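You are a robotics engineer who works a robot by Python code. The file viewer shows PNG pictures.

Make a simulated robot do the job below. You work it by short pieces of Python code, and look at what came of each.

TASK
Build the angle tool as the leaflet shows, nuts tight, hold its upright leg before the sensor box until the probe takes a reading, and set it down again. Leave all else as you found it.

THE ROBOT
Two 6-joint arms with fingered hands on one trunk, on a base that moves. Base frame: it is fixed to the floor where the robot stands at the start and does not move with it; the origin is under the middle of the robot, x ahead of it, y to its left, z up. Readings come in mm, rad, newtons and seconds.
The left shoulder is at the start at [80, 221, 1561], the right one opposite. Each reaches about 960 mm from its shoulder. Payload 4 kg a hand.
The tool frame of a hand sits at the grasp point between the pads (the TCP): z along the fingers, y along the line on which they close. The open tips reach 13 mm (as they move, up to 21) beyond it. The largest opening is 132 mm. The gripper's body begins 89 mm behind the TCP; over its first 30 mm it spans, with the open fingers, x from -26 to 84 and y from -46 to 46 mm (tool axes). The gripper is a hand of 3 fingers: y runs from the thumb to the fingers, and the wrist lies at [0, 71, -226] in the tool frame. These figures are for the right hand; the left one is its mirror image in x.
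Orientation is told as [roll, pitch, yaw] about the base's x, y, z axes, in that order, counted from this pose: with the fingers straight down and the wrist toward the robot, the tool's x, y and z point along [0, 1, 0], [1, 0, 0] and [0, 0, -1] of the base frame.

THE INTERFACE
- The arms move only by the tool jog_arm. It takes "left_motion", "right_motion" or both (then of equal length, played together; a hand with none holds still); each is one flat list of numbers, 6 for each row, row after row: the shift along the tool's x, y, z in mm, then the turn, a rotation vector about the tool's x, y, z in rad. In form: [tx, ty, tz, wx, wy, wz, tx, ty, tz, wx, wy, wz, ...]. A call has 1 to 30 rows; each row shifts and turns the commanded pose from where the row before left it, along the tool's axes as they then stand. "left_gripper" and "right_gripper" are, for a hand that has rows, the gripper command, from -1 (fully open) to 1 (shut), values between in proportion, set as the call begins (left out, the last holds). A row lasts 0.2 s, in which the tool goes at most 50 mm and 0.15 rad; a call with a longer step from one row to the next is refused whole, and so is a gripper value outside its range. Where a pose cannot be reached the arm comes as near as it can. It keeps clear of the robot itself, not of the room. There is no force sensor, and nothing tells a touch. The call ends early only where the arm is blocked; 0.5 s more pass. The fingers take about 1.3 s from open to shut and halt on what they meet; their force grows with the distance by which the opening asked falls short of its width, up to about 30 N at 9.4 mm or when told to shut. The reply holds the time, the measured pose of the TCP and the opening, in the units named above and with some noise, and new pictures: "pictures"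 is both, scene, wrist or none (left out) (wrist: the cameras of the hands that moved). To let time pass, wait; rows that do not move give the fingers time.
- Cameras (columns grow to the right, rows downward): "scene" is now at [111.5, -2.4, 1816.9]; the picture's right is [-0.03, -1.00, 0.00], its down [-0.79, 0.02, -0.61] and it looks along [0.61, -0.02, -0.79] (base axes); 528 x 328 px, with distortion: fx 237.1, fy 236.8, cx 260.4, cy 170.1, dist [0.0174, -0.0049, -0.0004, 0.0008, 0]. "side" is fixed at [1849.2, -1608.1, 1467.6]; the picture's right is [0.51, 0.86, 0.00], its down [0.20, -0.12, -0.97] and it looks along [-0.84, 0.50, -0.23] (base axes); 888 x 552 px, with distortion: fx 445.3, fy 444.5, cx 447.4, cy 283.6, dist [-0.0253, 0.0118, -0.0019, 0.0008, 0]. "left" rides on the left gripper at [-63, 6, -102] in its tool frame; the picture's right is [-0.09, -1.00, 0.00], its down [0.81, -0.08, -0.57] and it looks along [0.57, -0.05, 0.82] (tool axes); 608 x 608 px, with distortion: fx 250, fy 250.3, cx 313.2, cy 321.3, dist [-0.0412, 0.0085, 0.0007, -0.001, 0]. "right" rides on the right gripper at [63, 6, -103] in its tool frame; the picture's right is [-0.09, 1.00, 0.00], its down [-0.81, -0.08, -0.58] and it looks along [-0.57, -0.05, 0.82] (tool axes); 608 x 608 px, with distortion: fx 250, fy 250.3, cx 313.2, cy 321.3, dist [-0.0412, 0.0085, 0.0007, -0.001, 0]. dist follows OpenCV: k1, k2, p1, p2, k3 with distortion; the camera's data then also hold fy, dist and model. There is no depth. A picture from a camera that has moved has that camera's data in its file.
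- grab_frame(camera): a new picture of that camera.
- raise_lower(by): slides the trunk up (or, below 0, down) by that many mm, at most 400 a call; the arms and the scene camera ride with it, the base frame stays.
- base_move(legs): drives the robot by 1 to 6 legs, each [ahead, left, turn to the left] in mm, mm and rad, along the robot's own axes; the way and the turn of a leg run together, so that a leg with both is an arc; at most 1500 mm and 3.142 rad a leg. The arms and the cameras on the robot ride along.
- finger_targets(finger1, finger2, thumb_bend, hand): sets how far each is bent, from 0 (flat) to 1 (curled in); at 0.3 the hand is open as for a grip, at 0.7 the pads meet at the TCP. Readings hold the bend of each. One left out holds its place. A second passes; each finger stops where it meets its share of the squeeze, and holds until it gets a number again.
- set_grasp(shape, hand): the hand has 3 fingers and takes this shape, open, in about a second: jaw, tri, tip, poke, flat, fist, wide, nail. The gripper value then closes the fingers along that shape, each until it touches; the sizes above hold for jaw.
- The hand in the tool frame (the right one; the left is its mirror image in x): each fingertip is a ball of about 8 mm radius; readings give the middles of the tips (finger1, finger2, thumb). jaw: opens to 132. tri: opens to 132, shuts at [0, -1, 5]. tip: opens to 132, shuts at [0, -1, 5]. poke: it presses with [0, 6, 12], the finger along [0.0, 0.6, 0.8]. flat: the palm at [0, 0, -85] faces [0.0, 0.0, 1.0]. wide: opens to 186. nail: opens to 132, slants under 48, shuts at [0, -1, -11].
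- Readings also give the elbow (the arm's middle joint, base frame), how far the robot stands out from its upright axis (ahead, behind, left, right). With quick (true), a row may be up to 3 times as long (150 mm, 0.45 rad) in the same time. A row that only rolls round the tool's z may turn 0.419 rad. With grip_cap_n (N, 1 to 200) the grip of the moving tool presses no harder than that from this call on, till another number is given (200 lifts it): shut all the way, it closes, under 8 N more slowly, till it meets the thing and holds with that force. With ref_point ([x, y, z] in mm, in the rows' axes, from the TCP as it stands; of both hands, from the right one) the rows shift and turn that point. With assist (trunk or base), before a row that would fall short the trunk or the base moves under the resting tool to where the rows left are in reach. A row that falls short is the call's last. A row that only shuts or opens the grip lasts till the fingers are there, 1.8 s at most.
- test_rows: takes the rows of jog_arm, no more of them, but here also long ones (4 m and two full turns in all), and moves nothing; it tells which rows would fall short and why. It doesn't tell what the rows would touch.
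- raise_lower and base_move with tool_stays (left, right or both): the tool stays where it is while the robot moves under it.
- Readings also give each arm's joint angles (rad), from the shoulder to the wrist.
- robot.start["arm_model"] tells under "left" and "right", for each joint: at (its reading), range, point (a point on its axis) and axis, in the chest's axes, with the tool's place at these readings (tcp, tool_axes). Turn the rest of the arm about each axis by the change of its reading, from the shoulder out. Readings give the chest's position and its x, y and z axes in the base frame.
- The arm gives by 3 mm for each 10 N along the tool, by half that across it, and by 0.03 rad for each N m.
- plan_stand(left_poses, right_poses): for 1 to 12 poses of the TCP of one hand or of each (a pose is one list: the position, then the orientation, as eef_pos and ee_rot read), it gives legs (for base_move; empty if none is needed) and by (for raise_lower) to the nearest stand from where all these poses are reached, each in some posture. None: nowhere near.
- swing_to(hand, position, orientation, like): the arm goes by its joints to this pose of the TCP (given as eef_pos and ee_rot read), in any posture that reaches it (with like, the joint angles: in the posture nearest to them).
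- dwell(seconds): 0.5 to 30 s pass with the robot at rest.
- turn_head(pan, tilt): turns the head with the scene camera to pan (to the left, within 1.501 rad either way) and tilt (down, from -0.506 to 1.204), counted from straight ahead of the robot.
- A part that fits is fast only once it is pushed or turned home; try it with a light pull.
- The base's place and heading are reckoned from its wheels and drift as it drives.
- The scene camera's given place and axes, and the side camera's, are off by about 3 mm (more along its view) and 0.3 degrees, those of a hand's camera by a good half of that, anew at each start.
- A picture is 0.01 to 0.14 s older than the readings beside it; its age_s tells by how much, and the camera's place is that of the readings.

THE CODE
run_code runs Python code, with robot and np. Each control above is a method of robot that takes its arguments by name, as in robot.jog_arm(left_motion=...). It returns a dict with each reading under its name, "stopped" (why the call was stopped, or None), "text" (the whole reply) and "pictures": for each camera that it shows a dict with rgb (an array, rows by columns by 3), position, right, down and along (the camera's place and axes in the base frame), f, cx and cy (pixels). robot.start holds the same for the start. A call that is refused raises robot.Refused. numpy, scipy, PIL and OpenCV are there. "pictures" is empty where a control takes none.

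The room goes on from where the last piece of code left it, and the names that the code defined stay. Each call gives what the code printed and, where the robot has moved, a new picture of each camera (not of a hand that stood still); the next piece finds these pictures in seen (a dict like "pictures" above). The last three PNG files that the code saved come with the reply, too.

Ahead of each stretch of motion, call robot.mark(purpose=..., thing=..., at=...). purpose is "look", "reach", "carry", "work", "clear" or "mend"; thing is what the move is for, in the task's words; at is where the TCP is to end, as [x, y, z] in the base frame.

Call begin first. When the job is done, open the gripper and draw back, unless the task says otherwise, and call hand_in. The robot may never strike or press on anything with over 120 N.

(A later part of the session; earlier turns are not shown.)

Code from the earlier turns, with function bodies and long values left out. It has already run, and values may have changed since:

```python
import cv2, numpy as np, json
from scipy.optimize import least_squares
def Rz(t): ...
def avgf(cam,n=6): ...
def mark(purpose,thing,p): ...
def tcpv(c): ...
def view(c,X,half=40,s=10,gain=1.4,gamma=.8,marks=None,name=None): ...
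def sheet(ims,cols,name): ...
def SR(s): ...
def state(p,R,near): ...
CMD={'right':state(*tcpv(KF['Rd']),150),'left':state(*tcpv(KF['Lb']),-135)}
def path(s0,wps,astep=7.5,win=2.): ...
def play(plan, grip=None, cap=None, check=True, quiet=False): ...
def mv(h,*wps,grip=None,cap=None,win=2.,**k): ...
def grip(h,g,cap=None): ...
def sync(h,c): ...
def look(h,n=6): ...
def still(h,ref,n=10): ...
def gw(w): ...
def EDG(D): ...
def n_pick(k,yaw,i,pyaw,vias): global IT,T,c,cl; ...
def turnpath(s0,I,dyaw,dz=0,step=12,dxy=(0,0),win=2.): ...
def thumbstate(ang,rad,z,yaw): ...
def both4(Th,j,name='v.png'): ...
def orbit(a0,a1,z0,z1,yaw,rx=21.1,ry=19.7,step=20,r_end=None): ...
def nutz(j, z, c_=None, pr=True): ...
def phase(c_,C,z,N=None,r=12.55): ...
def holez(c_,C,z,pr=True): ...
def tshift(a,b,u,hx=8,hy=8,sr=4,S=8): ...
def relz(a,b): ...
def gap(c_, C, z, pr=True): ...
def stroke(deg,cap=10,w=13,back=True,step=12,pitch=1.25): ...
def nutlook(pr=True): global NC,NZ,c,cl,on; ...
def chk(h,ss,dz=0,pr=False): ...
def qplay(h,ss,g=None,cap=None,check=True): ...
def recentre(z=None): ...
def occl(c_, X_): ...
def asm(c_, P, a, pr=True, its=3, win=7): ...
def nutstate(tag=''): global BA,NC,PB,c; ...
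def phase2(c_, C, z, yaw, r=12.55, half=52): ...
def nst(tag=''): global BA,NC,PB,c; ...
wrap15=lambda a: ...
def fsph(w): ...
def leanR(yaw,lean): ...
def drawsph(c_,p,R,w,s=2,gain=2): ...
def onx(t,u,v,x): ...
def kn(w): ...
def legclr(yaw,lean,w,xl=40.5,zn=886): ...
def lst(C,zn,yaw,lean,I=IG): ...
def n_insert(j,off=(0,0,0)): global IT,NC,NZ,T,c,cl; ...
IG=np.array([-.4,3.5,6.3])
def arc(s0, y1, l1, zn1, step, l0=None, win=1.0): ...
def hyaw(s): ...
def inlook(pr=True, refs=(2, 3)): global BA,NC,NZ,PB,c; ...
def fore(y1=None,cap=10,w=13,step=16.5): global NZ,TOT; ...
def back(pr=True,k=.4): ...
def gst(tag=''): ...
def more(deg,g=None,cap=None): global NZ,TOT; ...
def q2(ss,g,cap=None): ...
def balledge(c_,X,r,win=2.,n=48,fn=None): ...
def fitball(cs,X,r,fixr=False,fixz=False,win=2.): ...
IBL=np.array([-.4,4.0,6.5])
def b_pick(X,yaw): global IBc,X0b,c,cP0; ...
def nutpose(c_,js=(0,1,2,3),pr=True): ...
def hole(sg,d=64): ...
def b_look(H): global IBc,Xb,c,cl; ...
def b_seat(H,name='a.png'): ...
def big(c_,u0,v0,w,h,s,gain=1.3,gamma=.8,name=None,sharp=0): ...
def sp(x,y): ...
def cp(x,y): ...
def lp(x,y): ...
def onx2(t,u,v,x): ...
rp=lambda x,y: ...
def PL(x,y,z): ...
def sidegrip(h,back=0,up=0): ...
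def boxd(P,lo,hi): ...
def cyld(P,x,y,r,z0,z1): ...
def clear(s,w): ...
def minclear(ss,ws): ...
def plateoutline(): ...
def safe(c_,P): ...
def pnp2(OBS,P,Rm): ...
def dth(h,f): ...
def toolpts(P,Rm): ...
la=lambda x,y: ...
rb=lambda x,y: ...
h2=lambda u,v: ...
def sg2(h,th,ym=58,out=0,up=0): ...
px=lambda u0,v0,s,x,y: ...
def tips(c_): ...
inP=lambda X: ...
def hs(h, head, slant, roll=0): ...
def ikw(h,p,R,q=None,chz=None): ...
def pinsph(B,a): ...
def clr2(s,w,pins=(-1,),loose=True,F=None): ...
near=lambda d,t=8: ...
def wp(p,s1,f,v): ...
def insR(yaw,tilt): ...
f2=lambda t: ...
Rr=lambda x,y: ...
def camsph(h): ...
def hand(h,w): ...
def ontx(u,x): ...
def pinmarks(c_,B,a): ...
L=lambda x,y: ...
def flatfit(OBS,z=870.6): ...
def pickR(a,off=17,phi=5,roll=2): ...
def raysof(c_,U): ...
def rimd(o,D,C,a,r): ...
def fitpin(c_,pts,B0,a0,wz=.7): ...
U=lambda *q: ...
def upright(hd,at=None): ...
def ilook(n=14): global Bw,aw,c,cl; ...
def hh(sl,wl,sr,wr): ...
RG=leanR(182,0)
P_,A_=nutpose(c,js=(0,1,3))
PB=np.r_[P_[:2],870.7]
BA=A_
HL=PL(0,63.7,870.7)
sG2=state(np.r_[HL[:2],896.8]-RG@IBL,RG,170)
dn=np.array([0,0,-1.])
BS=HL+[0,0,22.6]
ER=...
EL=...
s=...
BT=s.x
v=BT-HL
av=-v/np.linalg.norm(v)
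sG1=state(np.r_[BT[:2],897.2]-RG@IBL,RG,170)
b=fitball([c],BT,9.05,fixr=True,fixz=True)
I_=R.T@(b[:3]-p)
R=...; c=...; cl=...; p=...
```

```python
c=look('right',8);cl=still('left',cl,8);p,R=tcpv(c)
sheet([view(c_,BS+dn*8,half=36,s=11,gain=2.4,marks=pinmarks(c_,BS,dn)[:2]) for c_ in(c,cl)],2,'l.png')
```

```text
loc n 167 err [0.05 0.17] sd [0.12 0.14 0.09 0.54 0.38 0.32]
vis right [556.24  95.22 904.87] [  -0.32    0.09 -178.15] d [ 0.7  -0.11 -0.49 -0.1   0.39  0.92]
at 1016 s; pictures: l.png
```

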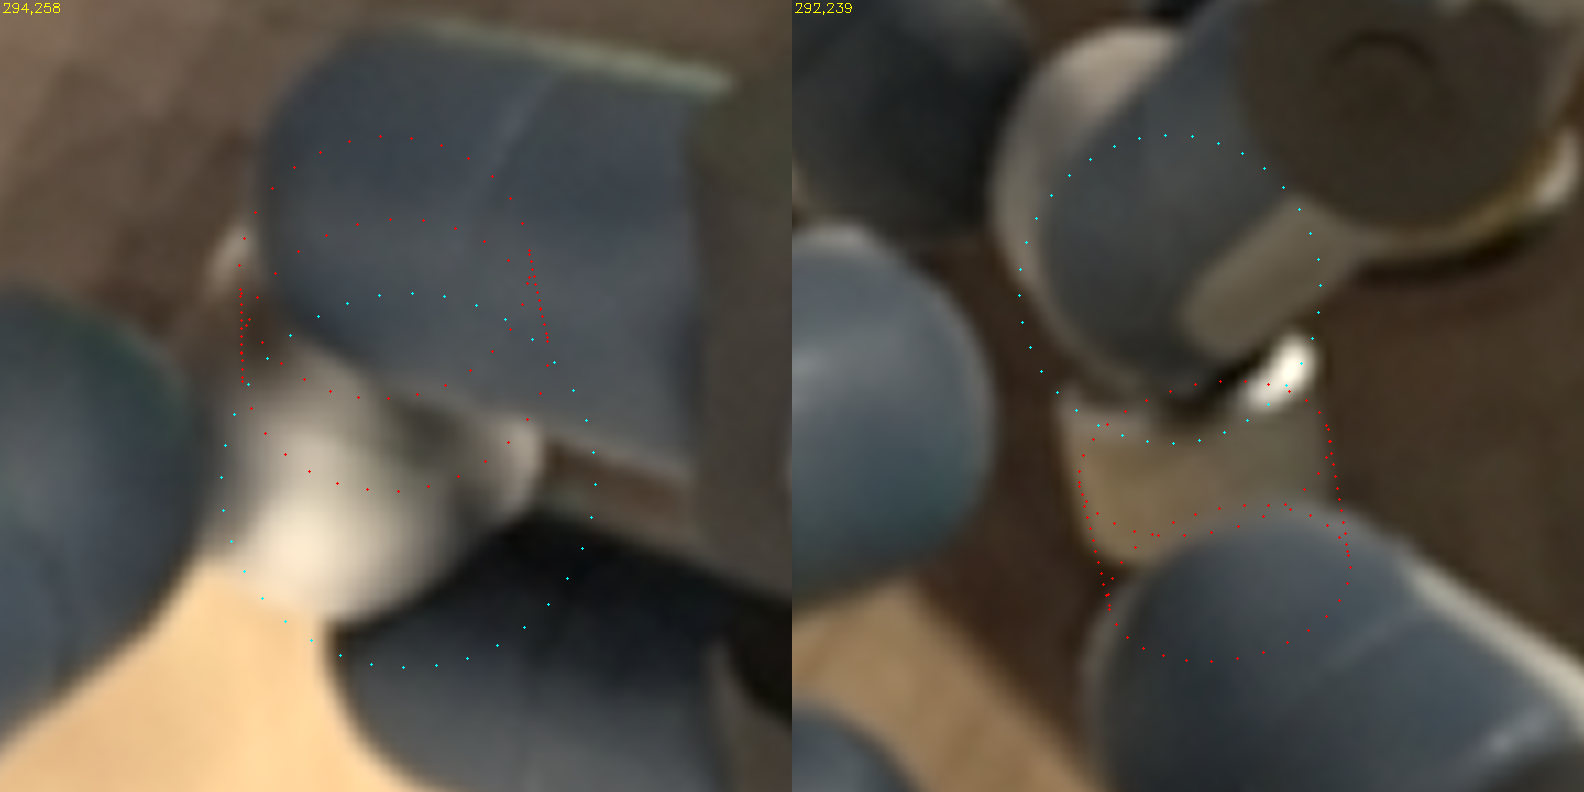

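```python
def tball(UR,UL,X0):
    ER,EL=raysof(c,UR),raysof(cl,UL)
    s=least_squares(lambda X:np.r_[np.linalg.norm(np.cross(EL,X-cl['position']),axis=1)-9.2,np.linalg.norm(np.cross(ER,X-c['position']),axis=1)-9.1],X0);X=s.x;v=X-HL;p,R=tcpv(c)
    print(inP(X),s.fun.round(1),'lean %.1f len %.1f'%(np.degrees(np.arctan2(np.linalg.norm(v[:2]),v[2])),np.linalg.norm(v)),'in hand',R.T@(X-p));return X
BT=tball([px(294,258,11,*u) for u in((542,440),(530,500),(430,590),(340,622),(260,600),(205,330))],[px(292,239,11,u-792,v) for u,v in((1130,27),(1050,70),(1000,150),(1005,250))],BT)
av=(HL-BT)/np.linalg.norm(HL-BT)
sheet([view(c_,BS+dn*8,half=36,s=11,gain=2.4,marks=pinmarks(c_,BT,av)[:2]) for c_ in(c,cl)],2,'l.png')
```

```text
[  5.33  61.04 896.91] [ 0.3 -0.1  0.1  0.2 -0.3 -0.1 -0.7 -0.  -0.  -1.1] lean 12.8 len 26.9 in hand [-1.19  6.47  7.95]
at 1016 s; pictures: l.png
```

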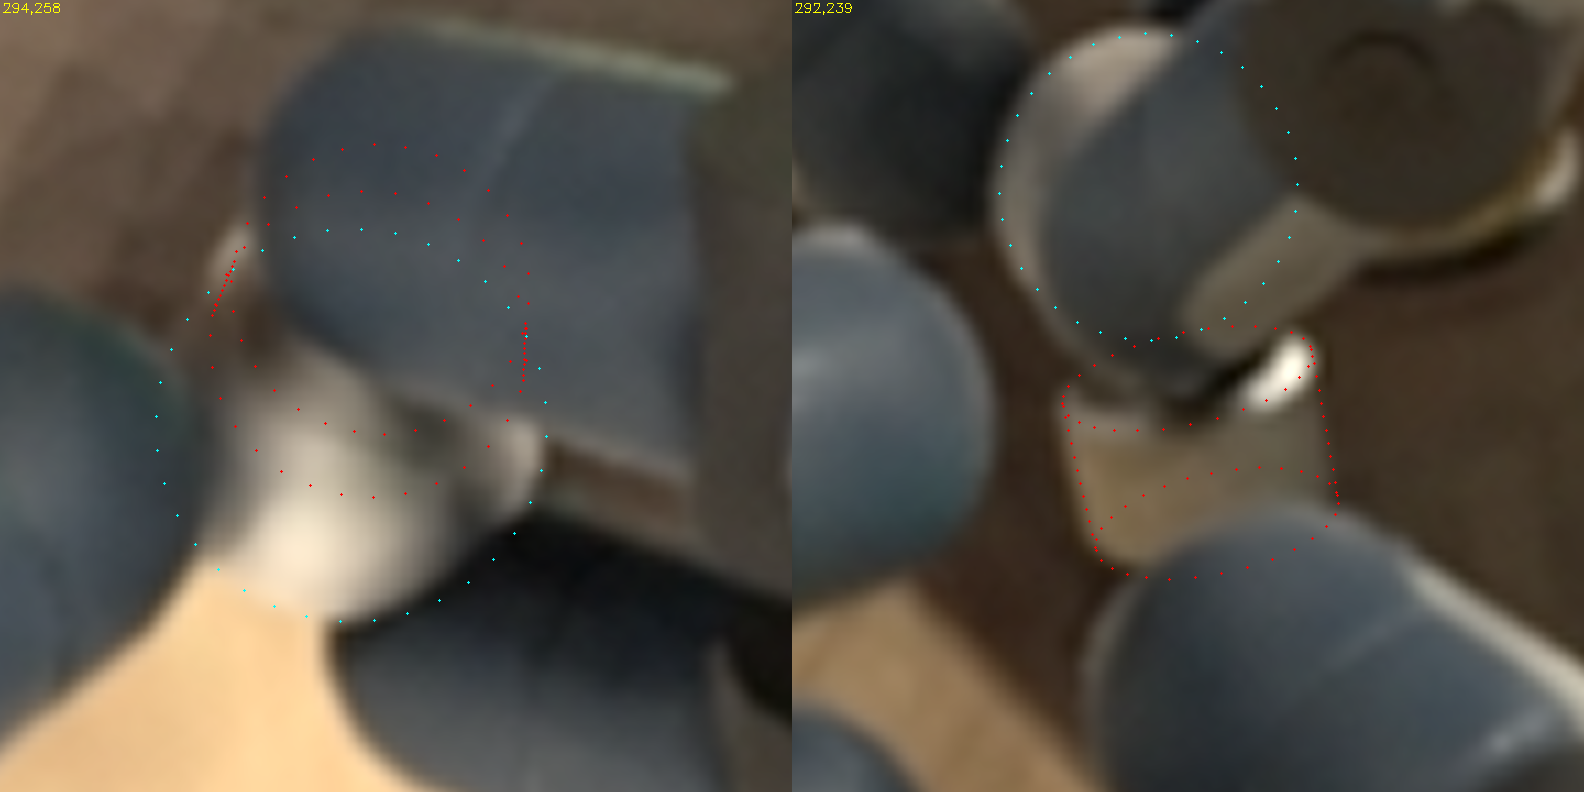

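```python
p,R=tcpv(c);I_=R.T@(BT-p);d=np.r_[HL[:2]-BT[:2],0]
mv('right',dict(d=d*1.05+[0,0,-1.2],v=2),dict(d=[0,0,-3],v=2),win=1.)
c=look('right',6);cl=still('left',cl,6);p,R=tcpv(c);print(inP(p+R@I_))
sheet([view(c_,BS+dn*8,half=36,s=11,gain=2.4,marks=pinmarks(c_,BS,dn)[:2]) for c_ in(c,cl)],2,'l.png')
```

```text
right t 1018.1 cmd [552.49  99.58 899.5  182.    -0.     0.  ] read-cmd [ 0.24  0.69  0.3  -0.14  0.22  0.24] w 5.9 tips [[12.6, 8.5, 3.8], [-12.6, 8.7, 4.0], [0.0, -8.4, 2.3]]
loc n 143 err [0.05 0.15] sd [0.15 0.13 0.09 0.53 0.45 0.38]
vis right [552.51 100.61 900.82] [  -0.25   -0.15 -178.14] d [ 0.04 -1.24 -0.13  0.97 -0.21  1.05]
[ -0.88  63.16 892.89]
at 1018 s; pictures: scene, right, side, l.png
```

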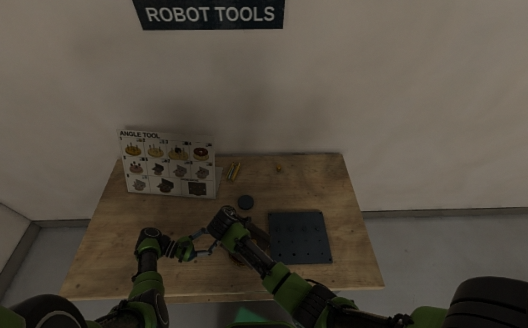

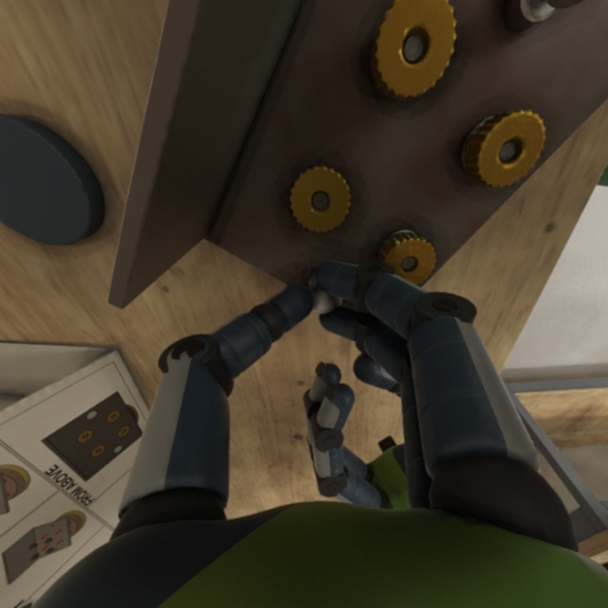

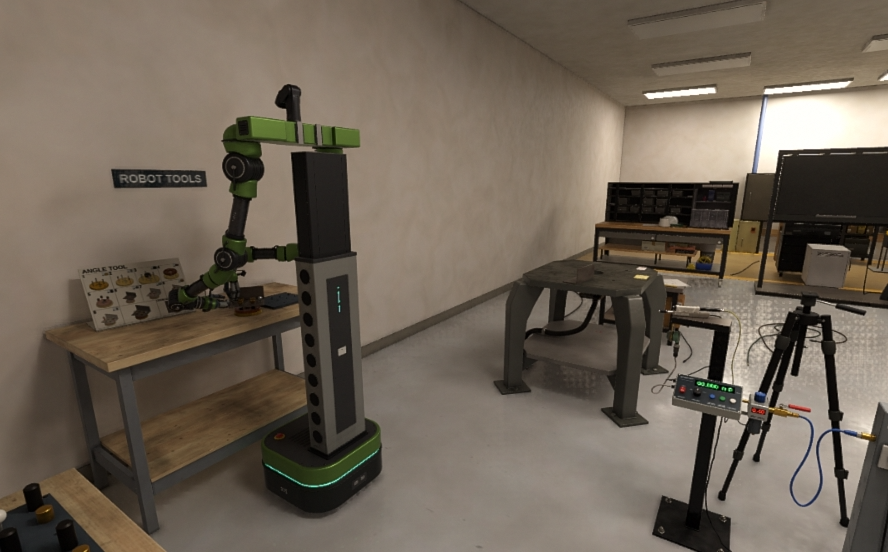

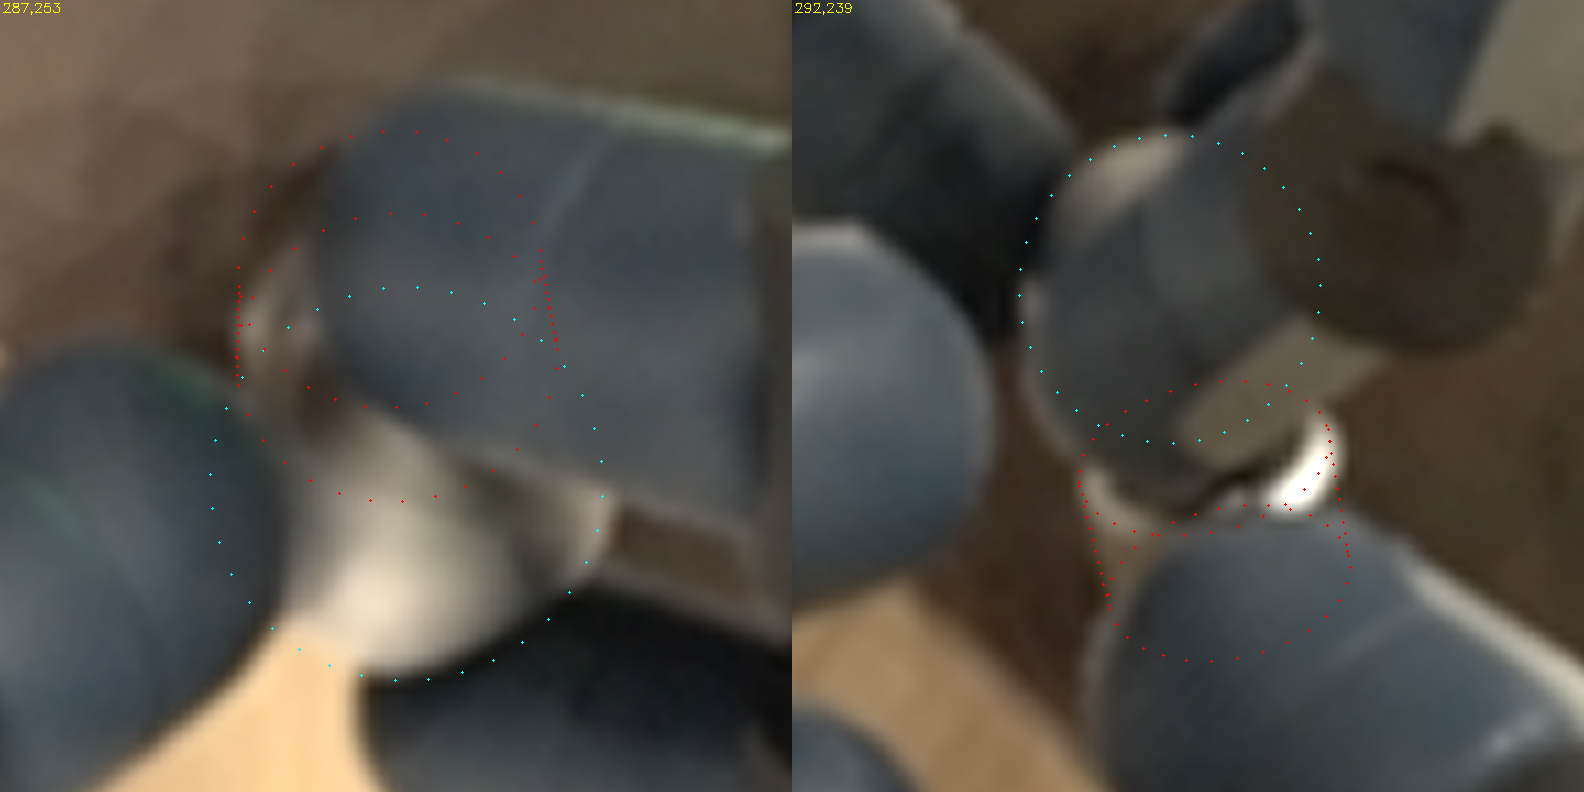

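```python
cS,clS=c,cl
mv('right',dict(d=[0,0,-3],v=2),win=1.,grip=gw(3),cap=9)
c1=look('right',4)
mv('right',dict(d=[0,0,6],v=2),win=1.,cap=5,grip=gw(6))
c=look('right',6);cl=still('left',cl,6);p,R=tcpv(c)
sheet([view(c_,BS+dn*8,half=36,s=11,gain=2.4,marks=pinmarks(c_,BS,dn)[:2]) for c_ in(c,cl)],2,'l.png')
```

```text
right t 1019.0 cmd [552.49  99.58 896.5  182.    -0.     0.  ] read-cmd [ 1.21  1.42  2.1  -0.14  0.39  0.24] w 6.0 tips [[12.2, 7.5, 3.7], [-11.7, 7.8, 3.5], [0.7, -9.4, 1.6]]
loc n 138 err [0.05 0.15] sd [0.17 0.13 0.1  0.57 0.48 0.43]
vis right [552.8  100.68 898.76] [  -0.32   -0.11 -178.13] d [ 0.48 -0.74  0.42  1.15  0.03  0.15]
right t 1021.4 cmd [552.49  99.58 902.5  182.    -0.     0.  ] read-cmd [-0.23  1.29 -1.2  -0.09  0.28  0.3 ] w 5.4 tips [[11.8, 11.0, 5.0], [-12.0, 12.1, 6.1], [-0.1, -11.7, 4.2]]
loc n 162 err [0.05 0.17] sd [0.15 0.13 0.1  0.54 0.44 0.37]
vis right [552.09  99.84 901.31] [  -0.18   -0.18 -178.12] d [ 1.05 -0.25 -0.07  0.74 -0.43  0.19]
at 1021 s; pictures: scene, side, l.png
```

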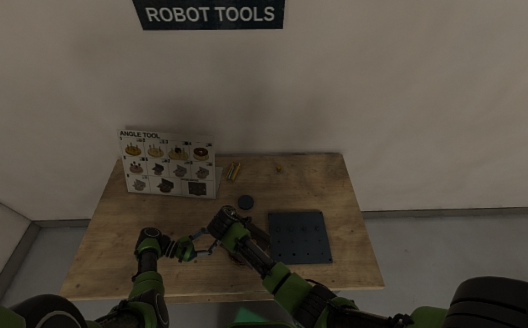

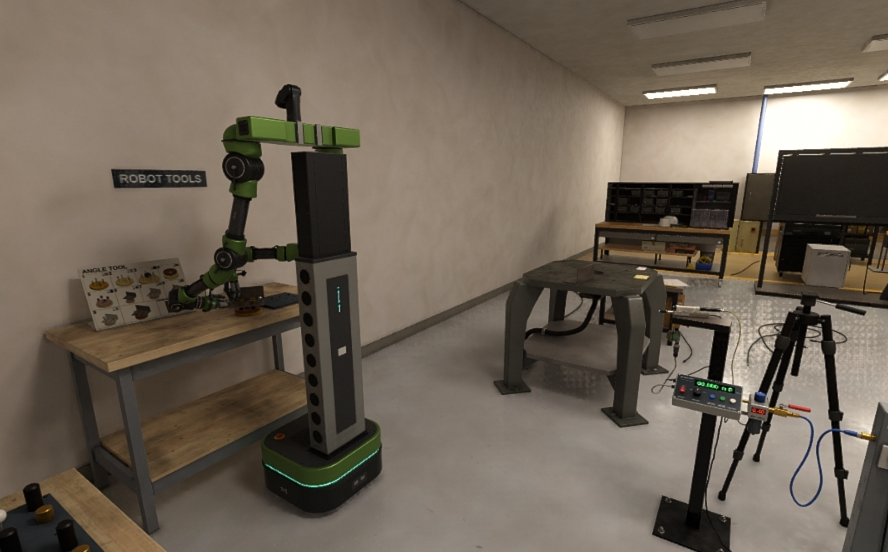

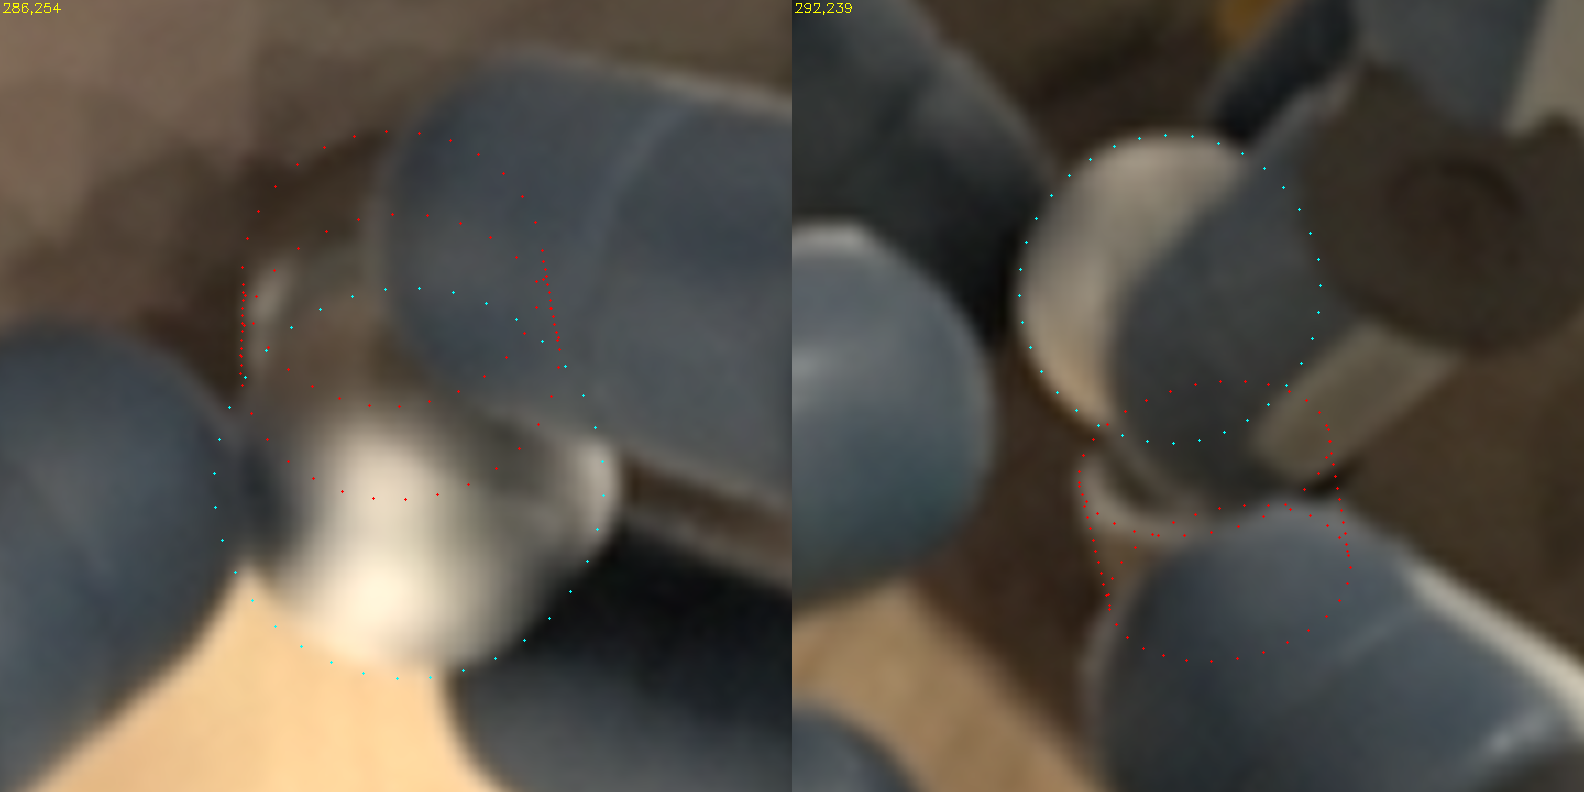

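```python
for k,v in list(globals().items()):
    if isinstance(v,dict) and 'f32' in v and 'hand' in v:
        print(k,v['hand'],v['position'].round(),tcpv(v)[0].round())
    elif isinstance(v,(list,tuple)) and len(v) and isinstance(v[0],dict) and 'f32' in v[0]: print(k,len(v),[x['position'].round() for x in v])
print([ (k,globals()[k]) for k in('TOT','NC','NZ','J','BC','SP') if k in globals()])
```

```text
c right [ 548.   37. 1004.] [552. 100. 901.]
t left [ -64.    7. -102.] [ 0. -0.  0.]
cs 2 [array([ 516.,   23., 1054.]), array([ 616., -350., 1105.])]
Re right [ 776. -408.  961.] [ 813. -357.  858.]
cc right [ 776. -408.  961.] [ 813. -357.  858.]
g0 right [ 804. -419.  936.] [ 841. -369.  833.]
g1 right [ 803. -419.  940.] [ 839. -369.  837.]
g2 right [ 750. -267.  955.] [ 785. -215.  851.]
g3 right [517.  24. 943.] [543.  80. 839.]
g4 right [516.  24. 936.] [542.  80. 833.]
g5 right [ 516.   23. 1054.] [542.  80. 951.]
cl left [482. 229. 983.] [531. 153. 904.]
c2 left [518. 276. 929.] [581. 192. 872.]
A3 3 [array([ 640., -186., 1090.]), array([ 616., -350., 1105.]), array([ 689., -351., 1105.])]
cBall1 right [ 453. -263.  986.] [ 515. -256.  883.]
cThr right [471.  65. 969.] [517. 105. 865.]
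cBall2 right [ 518. -264.  979.] [ 545. -209.  876.]
cAng left [ 566.  435. 1017.] [623. 405. 915.]
cRef left [564. 432. 968.] [622. 402. 867.]
cW0 right [506.  92. 991.] [567. 105. 887.]
cW1 right [505.  39. 991.] [567.  50. 888.]
clN0 left [592. 243. 957.] [635. 149. 896.]
cN0 right [533.  -6. 997.] [518.  54. 894.]
clN1 left [592. 243. 957.] [635. 149. 896.]
clN2 left [592. 243. 957.] [635. 149. 896.]
clN3 left [592. 243. 957.] [635. 149. 896.]
c_ left [527. 235. 912.] [562. 128. 869.]
clN4 left [592. 243. 957.] [635. 149. 896.]
cg right [486.  -3. 994.] [515.  52. 891.]
cl0 left [510. 191. 978.] [544. 106. 899.]
cN2 right [451. 128. 995.] [510. 106. 891.]
cP0 right [ 440. -306.  969.] [ 484. -262.  866.]
clS0 left [593. 253. 934.] [635. 147. 894.]
clS1 left [593. 253. 934.] [635. 147. 894.]
clS2 left [593. 253. 934.] [635. 147. 894.]
tt right [  62.    6. -103.] [-0. -0.  0.]
tc right [  62.    6. -103.] [-0. -0.  0.]
cl_ left [502. 255. 905.] [565. 171. 847.]
c0 right [ 412.  -69. 1020.] [473.  -4. 939.]
cS right [ 549.   38. 1004.] [553. 101. 901.]
clS left [482. 229. 983.] [531. 153. 904.]
c1 right [ 549.   38. 1002.] [553. 101. 899.]
[('TOT', np.float64(1468.022882078805)), ('NC', array([564.87, 107.73])), ('NZ', 890.15), ('J', 0), ('BC', array([539.7 ,  80.75])), ('SP', [array([564.93, 107.99, 888.2 ]), array([563.89,  52.  , 888.2 ]), array([512.94, 108.96, 888.2 ]), array([511.9 ,  52.97, 888.2 ])])]
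at 1021 s; pictures: none, as the robot has not moved
```

```python
def digit(x,y,r):
    # spheres along one digit whose tip reads y (sign gives the side)
    sg=1 if r==8 else -1;y0=y*sg;yk=42+.21*max(2*y0-16,0)+1;K=np.array([yk,-42.]);T=np.array([y0,5.]);d=K-T;n=np.array([-d[1],d[0]])/np.linalg.norm(d)
    Jt=T+d*.4+n*np.interp(y0,[8,35,75],[6.5,5,2]);Bs=np.array([34.,-90]);o=[]
    for A_,B_,r0,r1 in((T,Jt,r,r+1),(Jt,K,r+1.5,r+2.2),(K,Bs,r+3,r+3)):
        for t in np.linspace(0,1,7): q=A_+(B_-A_)*t;o.append([x,sg*q[0]+1.6,q[1]+1.8,r0+(r1-r0)*t])
    return np.array(o)
def handd(h,y1,y2,yt):
    sg=1 if h=='right' else -1;return np.vstack([digit(12*sg,y1,8),digit(-12*sg,y2,8),digit(0,yt,9),camsph(h)])
ZB=866.2
def hook(hd,sl=21,x=22,y=57,gap=0,back=0,yt=-27):
    R=Rz(np.radians(hd+90))@SR([0,0,0,-90,-(90-sl),0]);u=np.array([np.cos(np.radians(hd)),np.sin(np.radians(hd)),0])
    return state(PL(x,y,ZB-9-gap)-u*back-R@[0,yt+1.6,6],R,-90)
FL=handd('left',38,38,-27)
for hd in(-100,-110,-120):
    for sl in(18,24):
        s=hook(hd,sl,gap=4);print(hd,sl,f2(ikw('left',s[:3],SR(s),q=[.2,.4,0,.8,.45,-1.4,-2.2])),near(clr2(s,0,pins=(1,-1),loose=False,F=FL),16))
FR=handd('right',76,36,-50)
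def fork(dy=0,sl=7,ro=-8,xc=14,y=-54,gap=0,back=0):
    hd=BA+90-dy;R=hs('right',hd,sl,ro);u=np.array([np.cos(np.radians(hd)),np.sin(np.radians(hd)),0]);p=PL(xc,y,865)-R@[0,1.6,6.8]
    tops=[]
    for D_ in(FR[21:42],FR[42:63]):
        P=p+D_[:,:3]@R.T;Q=(P[:,:2]-PB[:2])@Rz(np.radians(BA))[:2,:2];e=np.maximum(-79.6-Q[:,1],0);ok=e<D_[:,3];tops.append((P[ok,2]+np.sqrt(D_[ok,3]**2-e[ok]**2)).max())
    return state(p+[0,0,ZB-gap-np.mean(tops)]-u*back,R,0),tops
for sl in(4,7):
    for ro in(-7.5,-8.5):
        s,tops=fork(0,sl,ro,gap=3.5);print(sl,ro,s,np.round(tops,1),f2(ikw('right',s[:3],SR(s),q=[0,0,0,.8,1.5,-1.6,-.5])),near(clr2(s,0,pins=(1,-1),loose=False,F=FR),20),'wrist',(s[:3]+SR(s)@[0,71,-226]).round())
```

```text
-100 18 [ 0.12  0.27  0.    0.95  0.54 -1.42 -2.  ] 0 {'plate': 4.5, 'pin': 10.6, 'nut': 15.1, 'spacer': 9.6, 'base': -2.1, 'bench': 12.4}
-100 24 [ 0.08  0.22  0.    1.08  0.44 -1.44 -1.91] 0 {'plate': 4.6, 'leg': 13.7, 'pin': 9.7, 'nut': 14.1, 'spacer': 9.6, 'base': -1.8, 'bench': 15.5}
-110 18 [ 0.09  0.39  0.    0.77  0.5  -1.44 -2.15] 0 {'plate': 4.5, 'pin': 11.8, 'nut': 15.1, 'spacer': 9.5, 'base': -2.0, 'bench': 12.4}
-110 24 [ 0.06  0.32  0.    0.94  0.42 -1.46 -2.06] 0 {'plate': 4.6, 'pin': 11.1, 'nut': 14.1, 'spacer': 9.6, 'base': -1.8, 'bench': 15.5}
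-120 18 [ 0.06  0.54  0.    0.51  0.46 -1.4  -2.31] 0 {'plate': 4.5, 'pin': 12.6, 'nut': 15.1, 'spacer': 9.5, 'base': -1.8, 'bench': 12.4}
-120 24 [ 0.03  0.43  0.    0.77  0.38 -1.46 -2.21] 0 {'plate': 4.6, 'pin': 12.2, 'nut': 14.1, 'spacer': 9.5, 'base': -1.9, 'bench': 15.5}
4 -7.5 [483.52  -6.26 857.54   4.58  85.05 -36.09] [871.1 869.7] [ 0.02 -0.01  0.    0.83  1.41 -1.54 -0.81] 0 {'plate': 3.0, 'leg': 3.1, 'nut': 16.5, 'spacer': 9.1, 'base': -0.9, 'bench': 10.3, 'board': 7.6} wrist [ 408. -229.  883.]
4 -8.5 [483.52  -6.27 857.58   5.58  85.05 -36.09] [872.1 868.7] [ 0.02 -0.02  0.    0.84  1.4  -1.54 -0.82] 0 {'plate': 2.1, 'leg': 2.1, 'nut': 17.2, 'spacer': 9.1, 'base': -1.4, 'bench': 11.5, 'board': 8.0} wrist [ 408. -229.  884.]
7 -7.5 [483.53  -6.25 856.49   2.4   81.35 -35.88] [872.6 871.1] [ 0.02 -0.05  0.    0.91  1.38 -1.53 -0.73] 0 {'plate': 3.0, 'leg': 3.1, 'nut': 17.8, 'spacer': 9.5, 'base': -1.4, 'bench': 17.9, 'board': 7.8} wrist [ 409. -228.  893.]
7 -8.5 [483.53  -6.25 856.53   3.4   81.35 -35.88] [873.5 870.1] [ 0.02 -0.05  0.    0.92  1.37 -1.52 -0.74] 0 {'plate': 2.1, 'leg': 2.1, 'nut': 18.5, 'spacer': 9.5, 'base': -1.7, 'bench': 18.1, 'board': 8.8} wrist [ 409. -228.  894.]
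at 1021 s; pictures: none, as the robot has not moved
```

```python
import inspect
from PIL import Image
for cam in ['scene','right','side']:
    f=avgf(cam,4)
    im=Image.fromarray(np.clip(f['rgb'],0,255).astype(np.uint8))
    im=im.resize((int(im.width*1.8),int(im.height*1.8)),Image.LANCZOS);im.save(f'{cam}_now.png')
```

```text
at 1021 s; pictures: scene_now.png, right_now.png, side_now.png
```

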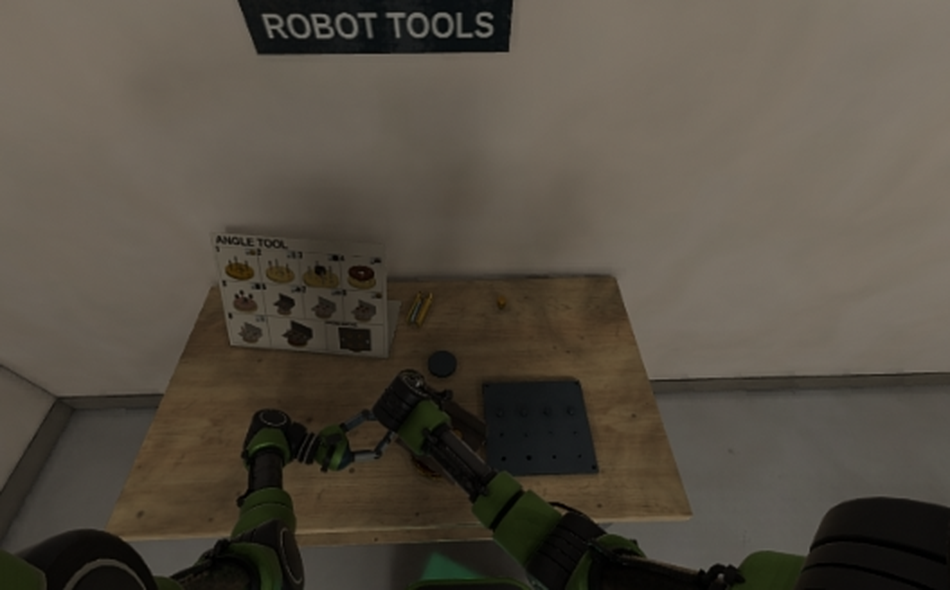

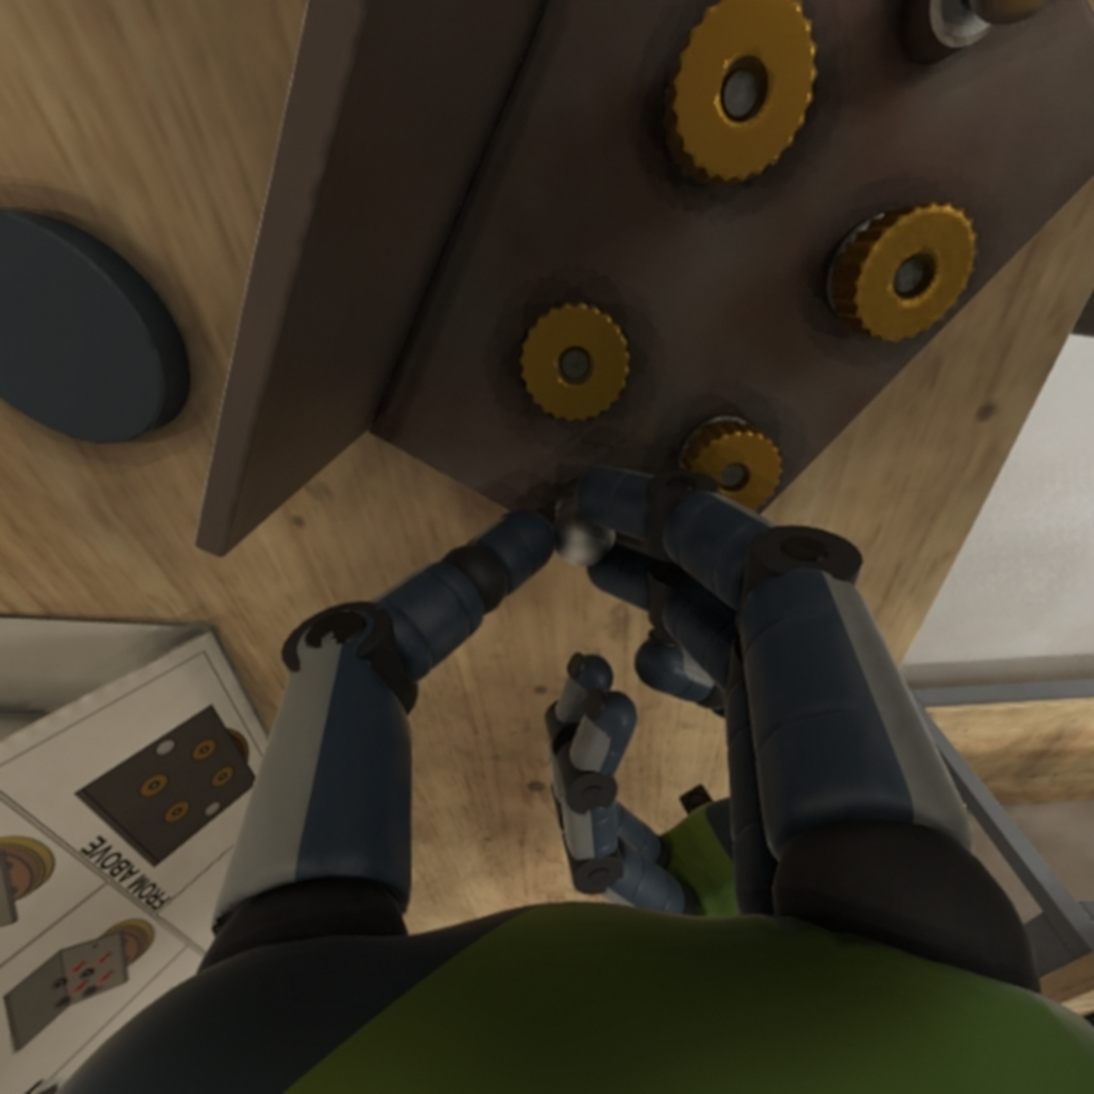

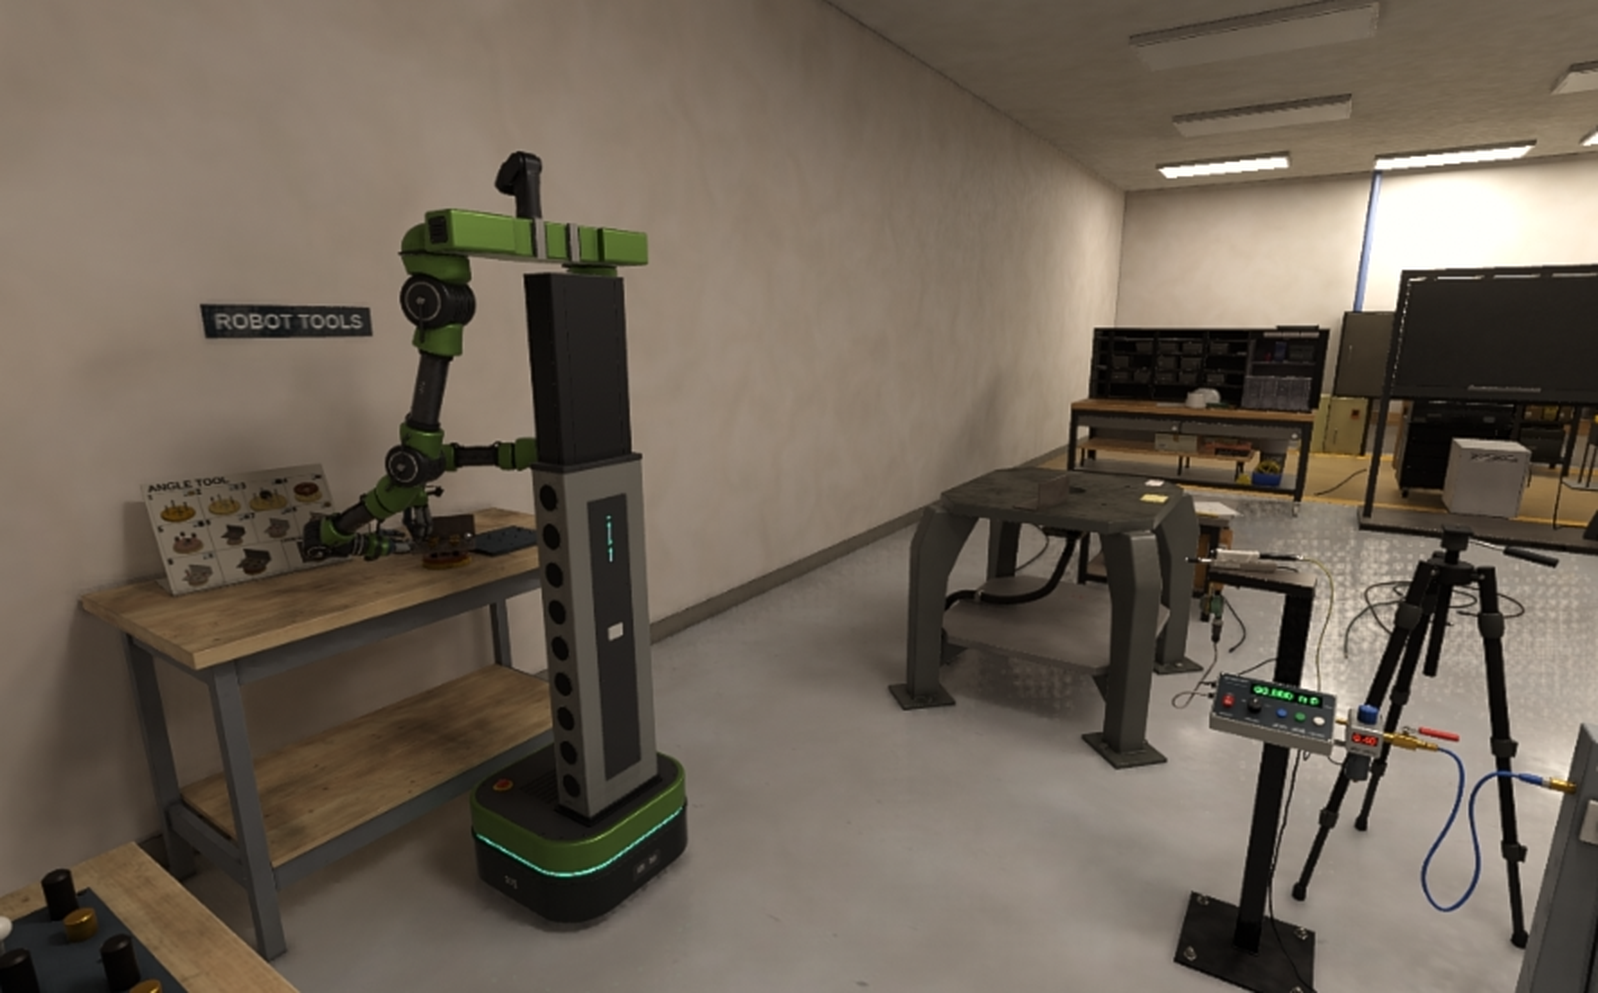

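```python
s=CMD['right'].copy()
for w in (10,16,20,24,30): print(w,near(clr2(s,w,pins=(1,-1),loose=False),10))
print(IG,IBL)
print(PL(-26,-28,885.8),PL(0,-63.7,893.3),PL(26,-28,885.8))
for nm,P,I,ws in [('nut',PL(-26,-28,885.8),IG,(26,30,34)),('pin',PL(0,-63.7,893.3),IBL,(16,20,24))]:
    for yaw in (200,190,180,170,160,150,140,130,120):
        R=SR([0,0,0,yaw,0,0]);s=np.r_[P-R@np.array(I),yaw,0,0]
        print(nm,yaw,[near(clr2(s,w,pins=(1,-1) if nm=='nut' else (1,),loose=False),6) for w in ws],ikw('right',s[:3],R))
```

```text
10 {'pin': -3.4}
16 {'pin': -1.2, 'nut': 9.7}
20 {'pin': 0.4, 'nut': 8.2}
24 {'pin': 2.1, 'nut': 6.8}
30 {'pin': 4.7, 'nut': 4.2}
[-0.4  3.5  6.3] [-0.4  4.   6.5]
[471.88  42.89 885.8 ] [471.79  -1.28 893.3 ] [513.85  12.18 885.8 ]
nut 200 [{'plate': 5.4, 'nut': 1.8}, {'plate': 5.4, 'nut': 3.5}, {'plate': 5.4, 'nut': 5.3}] (array([-0.76, -0.08,  0.  ,  1.68, -0.31, -0.97, -2.65]), np.float64(0.0))
nut 190 [{'plate': 5.4, 'nut': 1.8}, {'plate': 5.4, 'nut': 3.5}, {'plate': 5.4, 'nut': 5.3}] (array([-0.78, -0.06,  0.  ,  1.67, -0.44, -1.05, -2.42]), np.float64(0.0))
nut 180 [{'plate': 5.4, 'nut': 1.8}, {'plate': 5.4, 'nut': 3.5}, {'plate': 5.4, 'nut': 5.3}] (array([-0.81, -0.04,  0.  ,  1.65, -0.53, -1.14, -2.22]), np.float64(0.0))
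nut 170 [{'plate': 5.4, 'nut': 1.8}, {'plate': 5.4, 'nut': 3.5}, {'plate': 5.4, 'nut': 5.2}] (array([-0.83, -0.02,  0.  ,  1.62, -0.61, -1.24, -2.05]), np.float64(0.0))
nut 160 [{'plate': 5.4, 'nut': 1.8}, {'plate': 5.4, 'nut': 2.3}, {'plate': 5.4, 'nut': 1.1}] (array([-0.84,  0.01,  0.  ,  1.59, -0.66, -1.35, -1.89]), np.float64(0.0))
nut 150 [{'plate': 5.4, 'nut': 1.6}, {'plate': 5.4, 'nut': 0.1}, {'plate': 5.4, 'nut': -1.3}] (array([-0.85,  0.04,  0.  ,  1.55, -0.68, -1.46, -1.74]), np.float64(0.0))
nut 140 [{'plate': 5.4, 'nut': 1.4}, {'plate': 5.4, 'nut': -0.1}, {'plate': 5.4, 'nut': -1.5}] (array([-0.86,  0.07,  0.  ,  1.52, -0.7 , -1.57, -1.6 ]), np.float64(0.0))
nut 130 [{'plate': 5.4, 'nut': 1.8}, {'plate': 5.4, 'nut': 1.7}, {'plate': 5.4, 'nut': 0.4}] (array([-0.85,  0.11,  0.  ,  1.48, -0.69, -1.68, -1.46]), np.float64(0.0))
nut 120 [{'plate': 5.4, 'pin': 4.9, 'nut': 1.8}, {'plate': 5.4, 'pin': 4.5, 'nut': 3.5}, {'plate': 5.4, 'pin': 4.2, 'nut': 4.2}] (array([-0.85,  0.14,  0.  ,  1.44, -0.67, -1.78, -1.32]), np.float64(0.0))
pin 200 [{'nut': 2.5}, {'nut': 1.2}, {'nut': -0.4}] (array([-0.66, -0.15,  0.  ,  1.78, -0.23, -0.97, -2.77]), np.float64(0.0))
pin 190 [{'nut': 2.8}, {'nut': 1.5}, {'nut': 0.0}] (array([-0.69, -0.14,  0.  ,  1.77, -0.37, -1.03, -2.53]), np.float64(0.0))
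pin 180 [{'nut': 4.2}, {'nut': 3.0}, {'nut': 1.8}] (array([-0.72, -0.12,  0.  ,  1.75, -0.49, -1.12, -2.32]), np.float64(0.0))
pin 170 [{}, {'nut': 5.6}, {'nut': 4.6}] (array([-0.74, -0.1 ,  0.  ,  1.73, -0.57, -1.22, -2.14]), np.float64(0.0))
pin 160 [{}, {'leg': 5.7}, {'leg': 4.9}] (array([-0.76, -0.07,  0.  ,  1.7 , -0.63, -1.33, -1.97]), np.float64(0.0))
pin 150 [{}, {'leg': 5.3}, {'leg': 4.5}] (array([-0.77, -0.04,  0.  ,  1.67, -0.67, -1.44, -1.82]), np.float64(0.0))
pin 140 [{'leg': 5.9}, {'leg': 5.1, 'nut': 5.2}, {'leg': 4.3, 'nut': 4.3}] (array([-0.78, -0.01,  0.  ,  1.64, -0.69, -1.55, -1.68]), np.float64(0.0))
pin 130 [{'nut': 5.3}, {'leg': 5.7, 'nut': 4.2}, {'leg': 4.9, 'nut': 3.0}] (array([-0.78,  0.02,  0.  ,  1.61, -0.7 , -1.66, -1.54]), np.float64(0.0))
pin 120 [{'nut': 5.3}, {'nut': 4.0}, {'nut': 2.8}] (array([-0.77,  0.05,  0.  ,  1.57, -0.69, -1.77, -1.41]), np.float64(0.0))
at 1021 s; pictures: none, as the robot has not moved
```

```python
off=np.r_[CMD['right'][:3]-tcpv(c)[0]];print(off)
R=SR([0,0,0,195,0,0]);sN=np.r_[PL(-26,-28,885.8)-R@np.array(IG),195,0,0];print(sN)
s0=CMD['right'].copy()
pp=path(s0,[dict(d=[0,0,24],v=12),dict(p=[*(sN[:3]+[0,0,31]),195],v=30),dict(p=sN[:3]+[0,0,19],v=10)])
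for s in pp: print(s.round(1),near(clr2(s,28,pins=(1,-1),loose=False),8))
```

```text
[ 0.4  -0.26  1.19]
[475.37  43.41 892.1  195.     0.     0.  ]
[552.5  99.6 905.4 182.    0.    0. ] {'pin': 4.3, 'nut': 6.6}
[552.5  99.6 913.4 182.    0.    0. ] {'pin': 7.3}
[548.6  96.8 922.3 182.6   0.    0. ] {}
[534.4  86.4 925.6 185.1   0.    0. ] {}
[512.6  70.5 924.7 188.7   0.    0. ] {}
[491.2  54.9 923.5 192.3   0.    0. ] {}
[478.2  45.5 919.2 194.5   0.    0. ] {}
[475.4  43.4 913.5 195.    0.    0. ] {}
[475.4  43.4 911.1 195.   -0.    0. ] {}
at 1021 s; pictures: none, as the robot has not moved
```

```python
mark('clear','ball pin',[552.5,99.6,925])
play({'right':[CMD['right']+[0,0,-1.2,0,0,0]]*3},{'right':gw(27)},200)
mark('mend','knurled nut',sN[:3])
mv('right',dict(d=[0,0,25],v=12),dict(p=[*(sN[:3]+[0,0,31]),195],v=30),dict(p=sN[:3]+[0,0,16],v=10),grip=gw(32))
c=look('right');print(state(*tcpv(c),195)-CMD['right'])
PB_,BA_=nutpose(c,(0,1,2,3))
big(c,0,0,608,608,2,name='a.png');
```

```text
right t 1022.5 cmd [552.49  99.58 901.3  182.     0.     0.  ] read-cmd [ 0.49 -1.37 -1.4  -0.09  0.28  0.18] w 28.0 tips [[12.5, 21.0, 5.0], [-11.6, 22.5, 5.3], [-0.3, -23.3, 3.8]]
right t 1024.8 cmd [475.37  43.41 908.1  195.     0.     0.  ] read-cmd [ 2.33 -1.65 -0.8  -0.14  0.04  0.07] w 31.5 tips [[12.0, 24.7, 4.4], [-12.4, 24.2, 4.5], [-0.1, -24.5, 3.9]]
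loc n 295 err [0.05 0.12] sd [0.2  0.16 0.15 0.61 0.41 0.48]
vis right [476.52  42.4  908.1 ] [  -0.1     0.06 -165.13] d [ 0.45 -1.13 -0.11  1.45  2.37  0.36]
[ 1.15 -1.01  0.   -0.13  0.11 -0.03]
plate from nuts [508.9   49.5  -36.03] res [ 0.2  0.   0.1 -0.2  0.   0.2 -0.2 -0. ]
at 1025 s; pictures: scene, right, side, a.png
```

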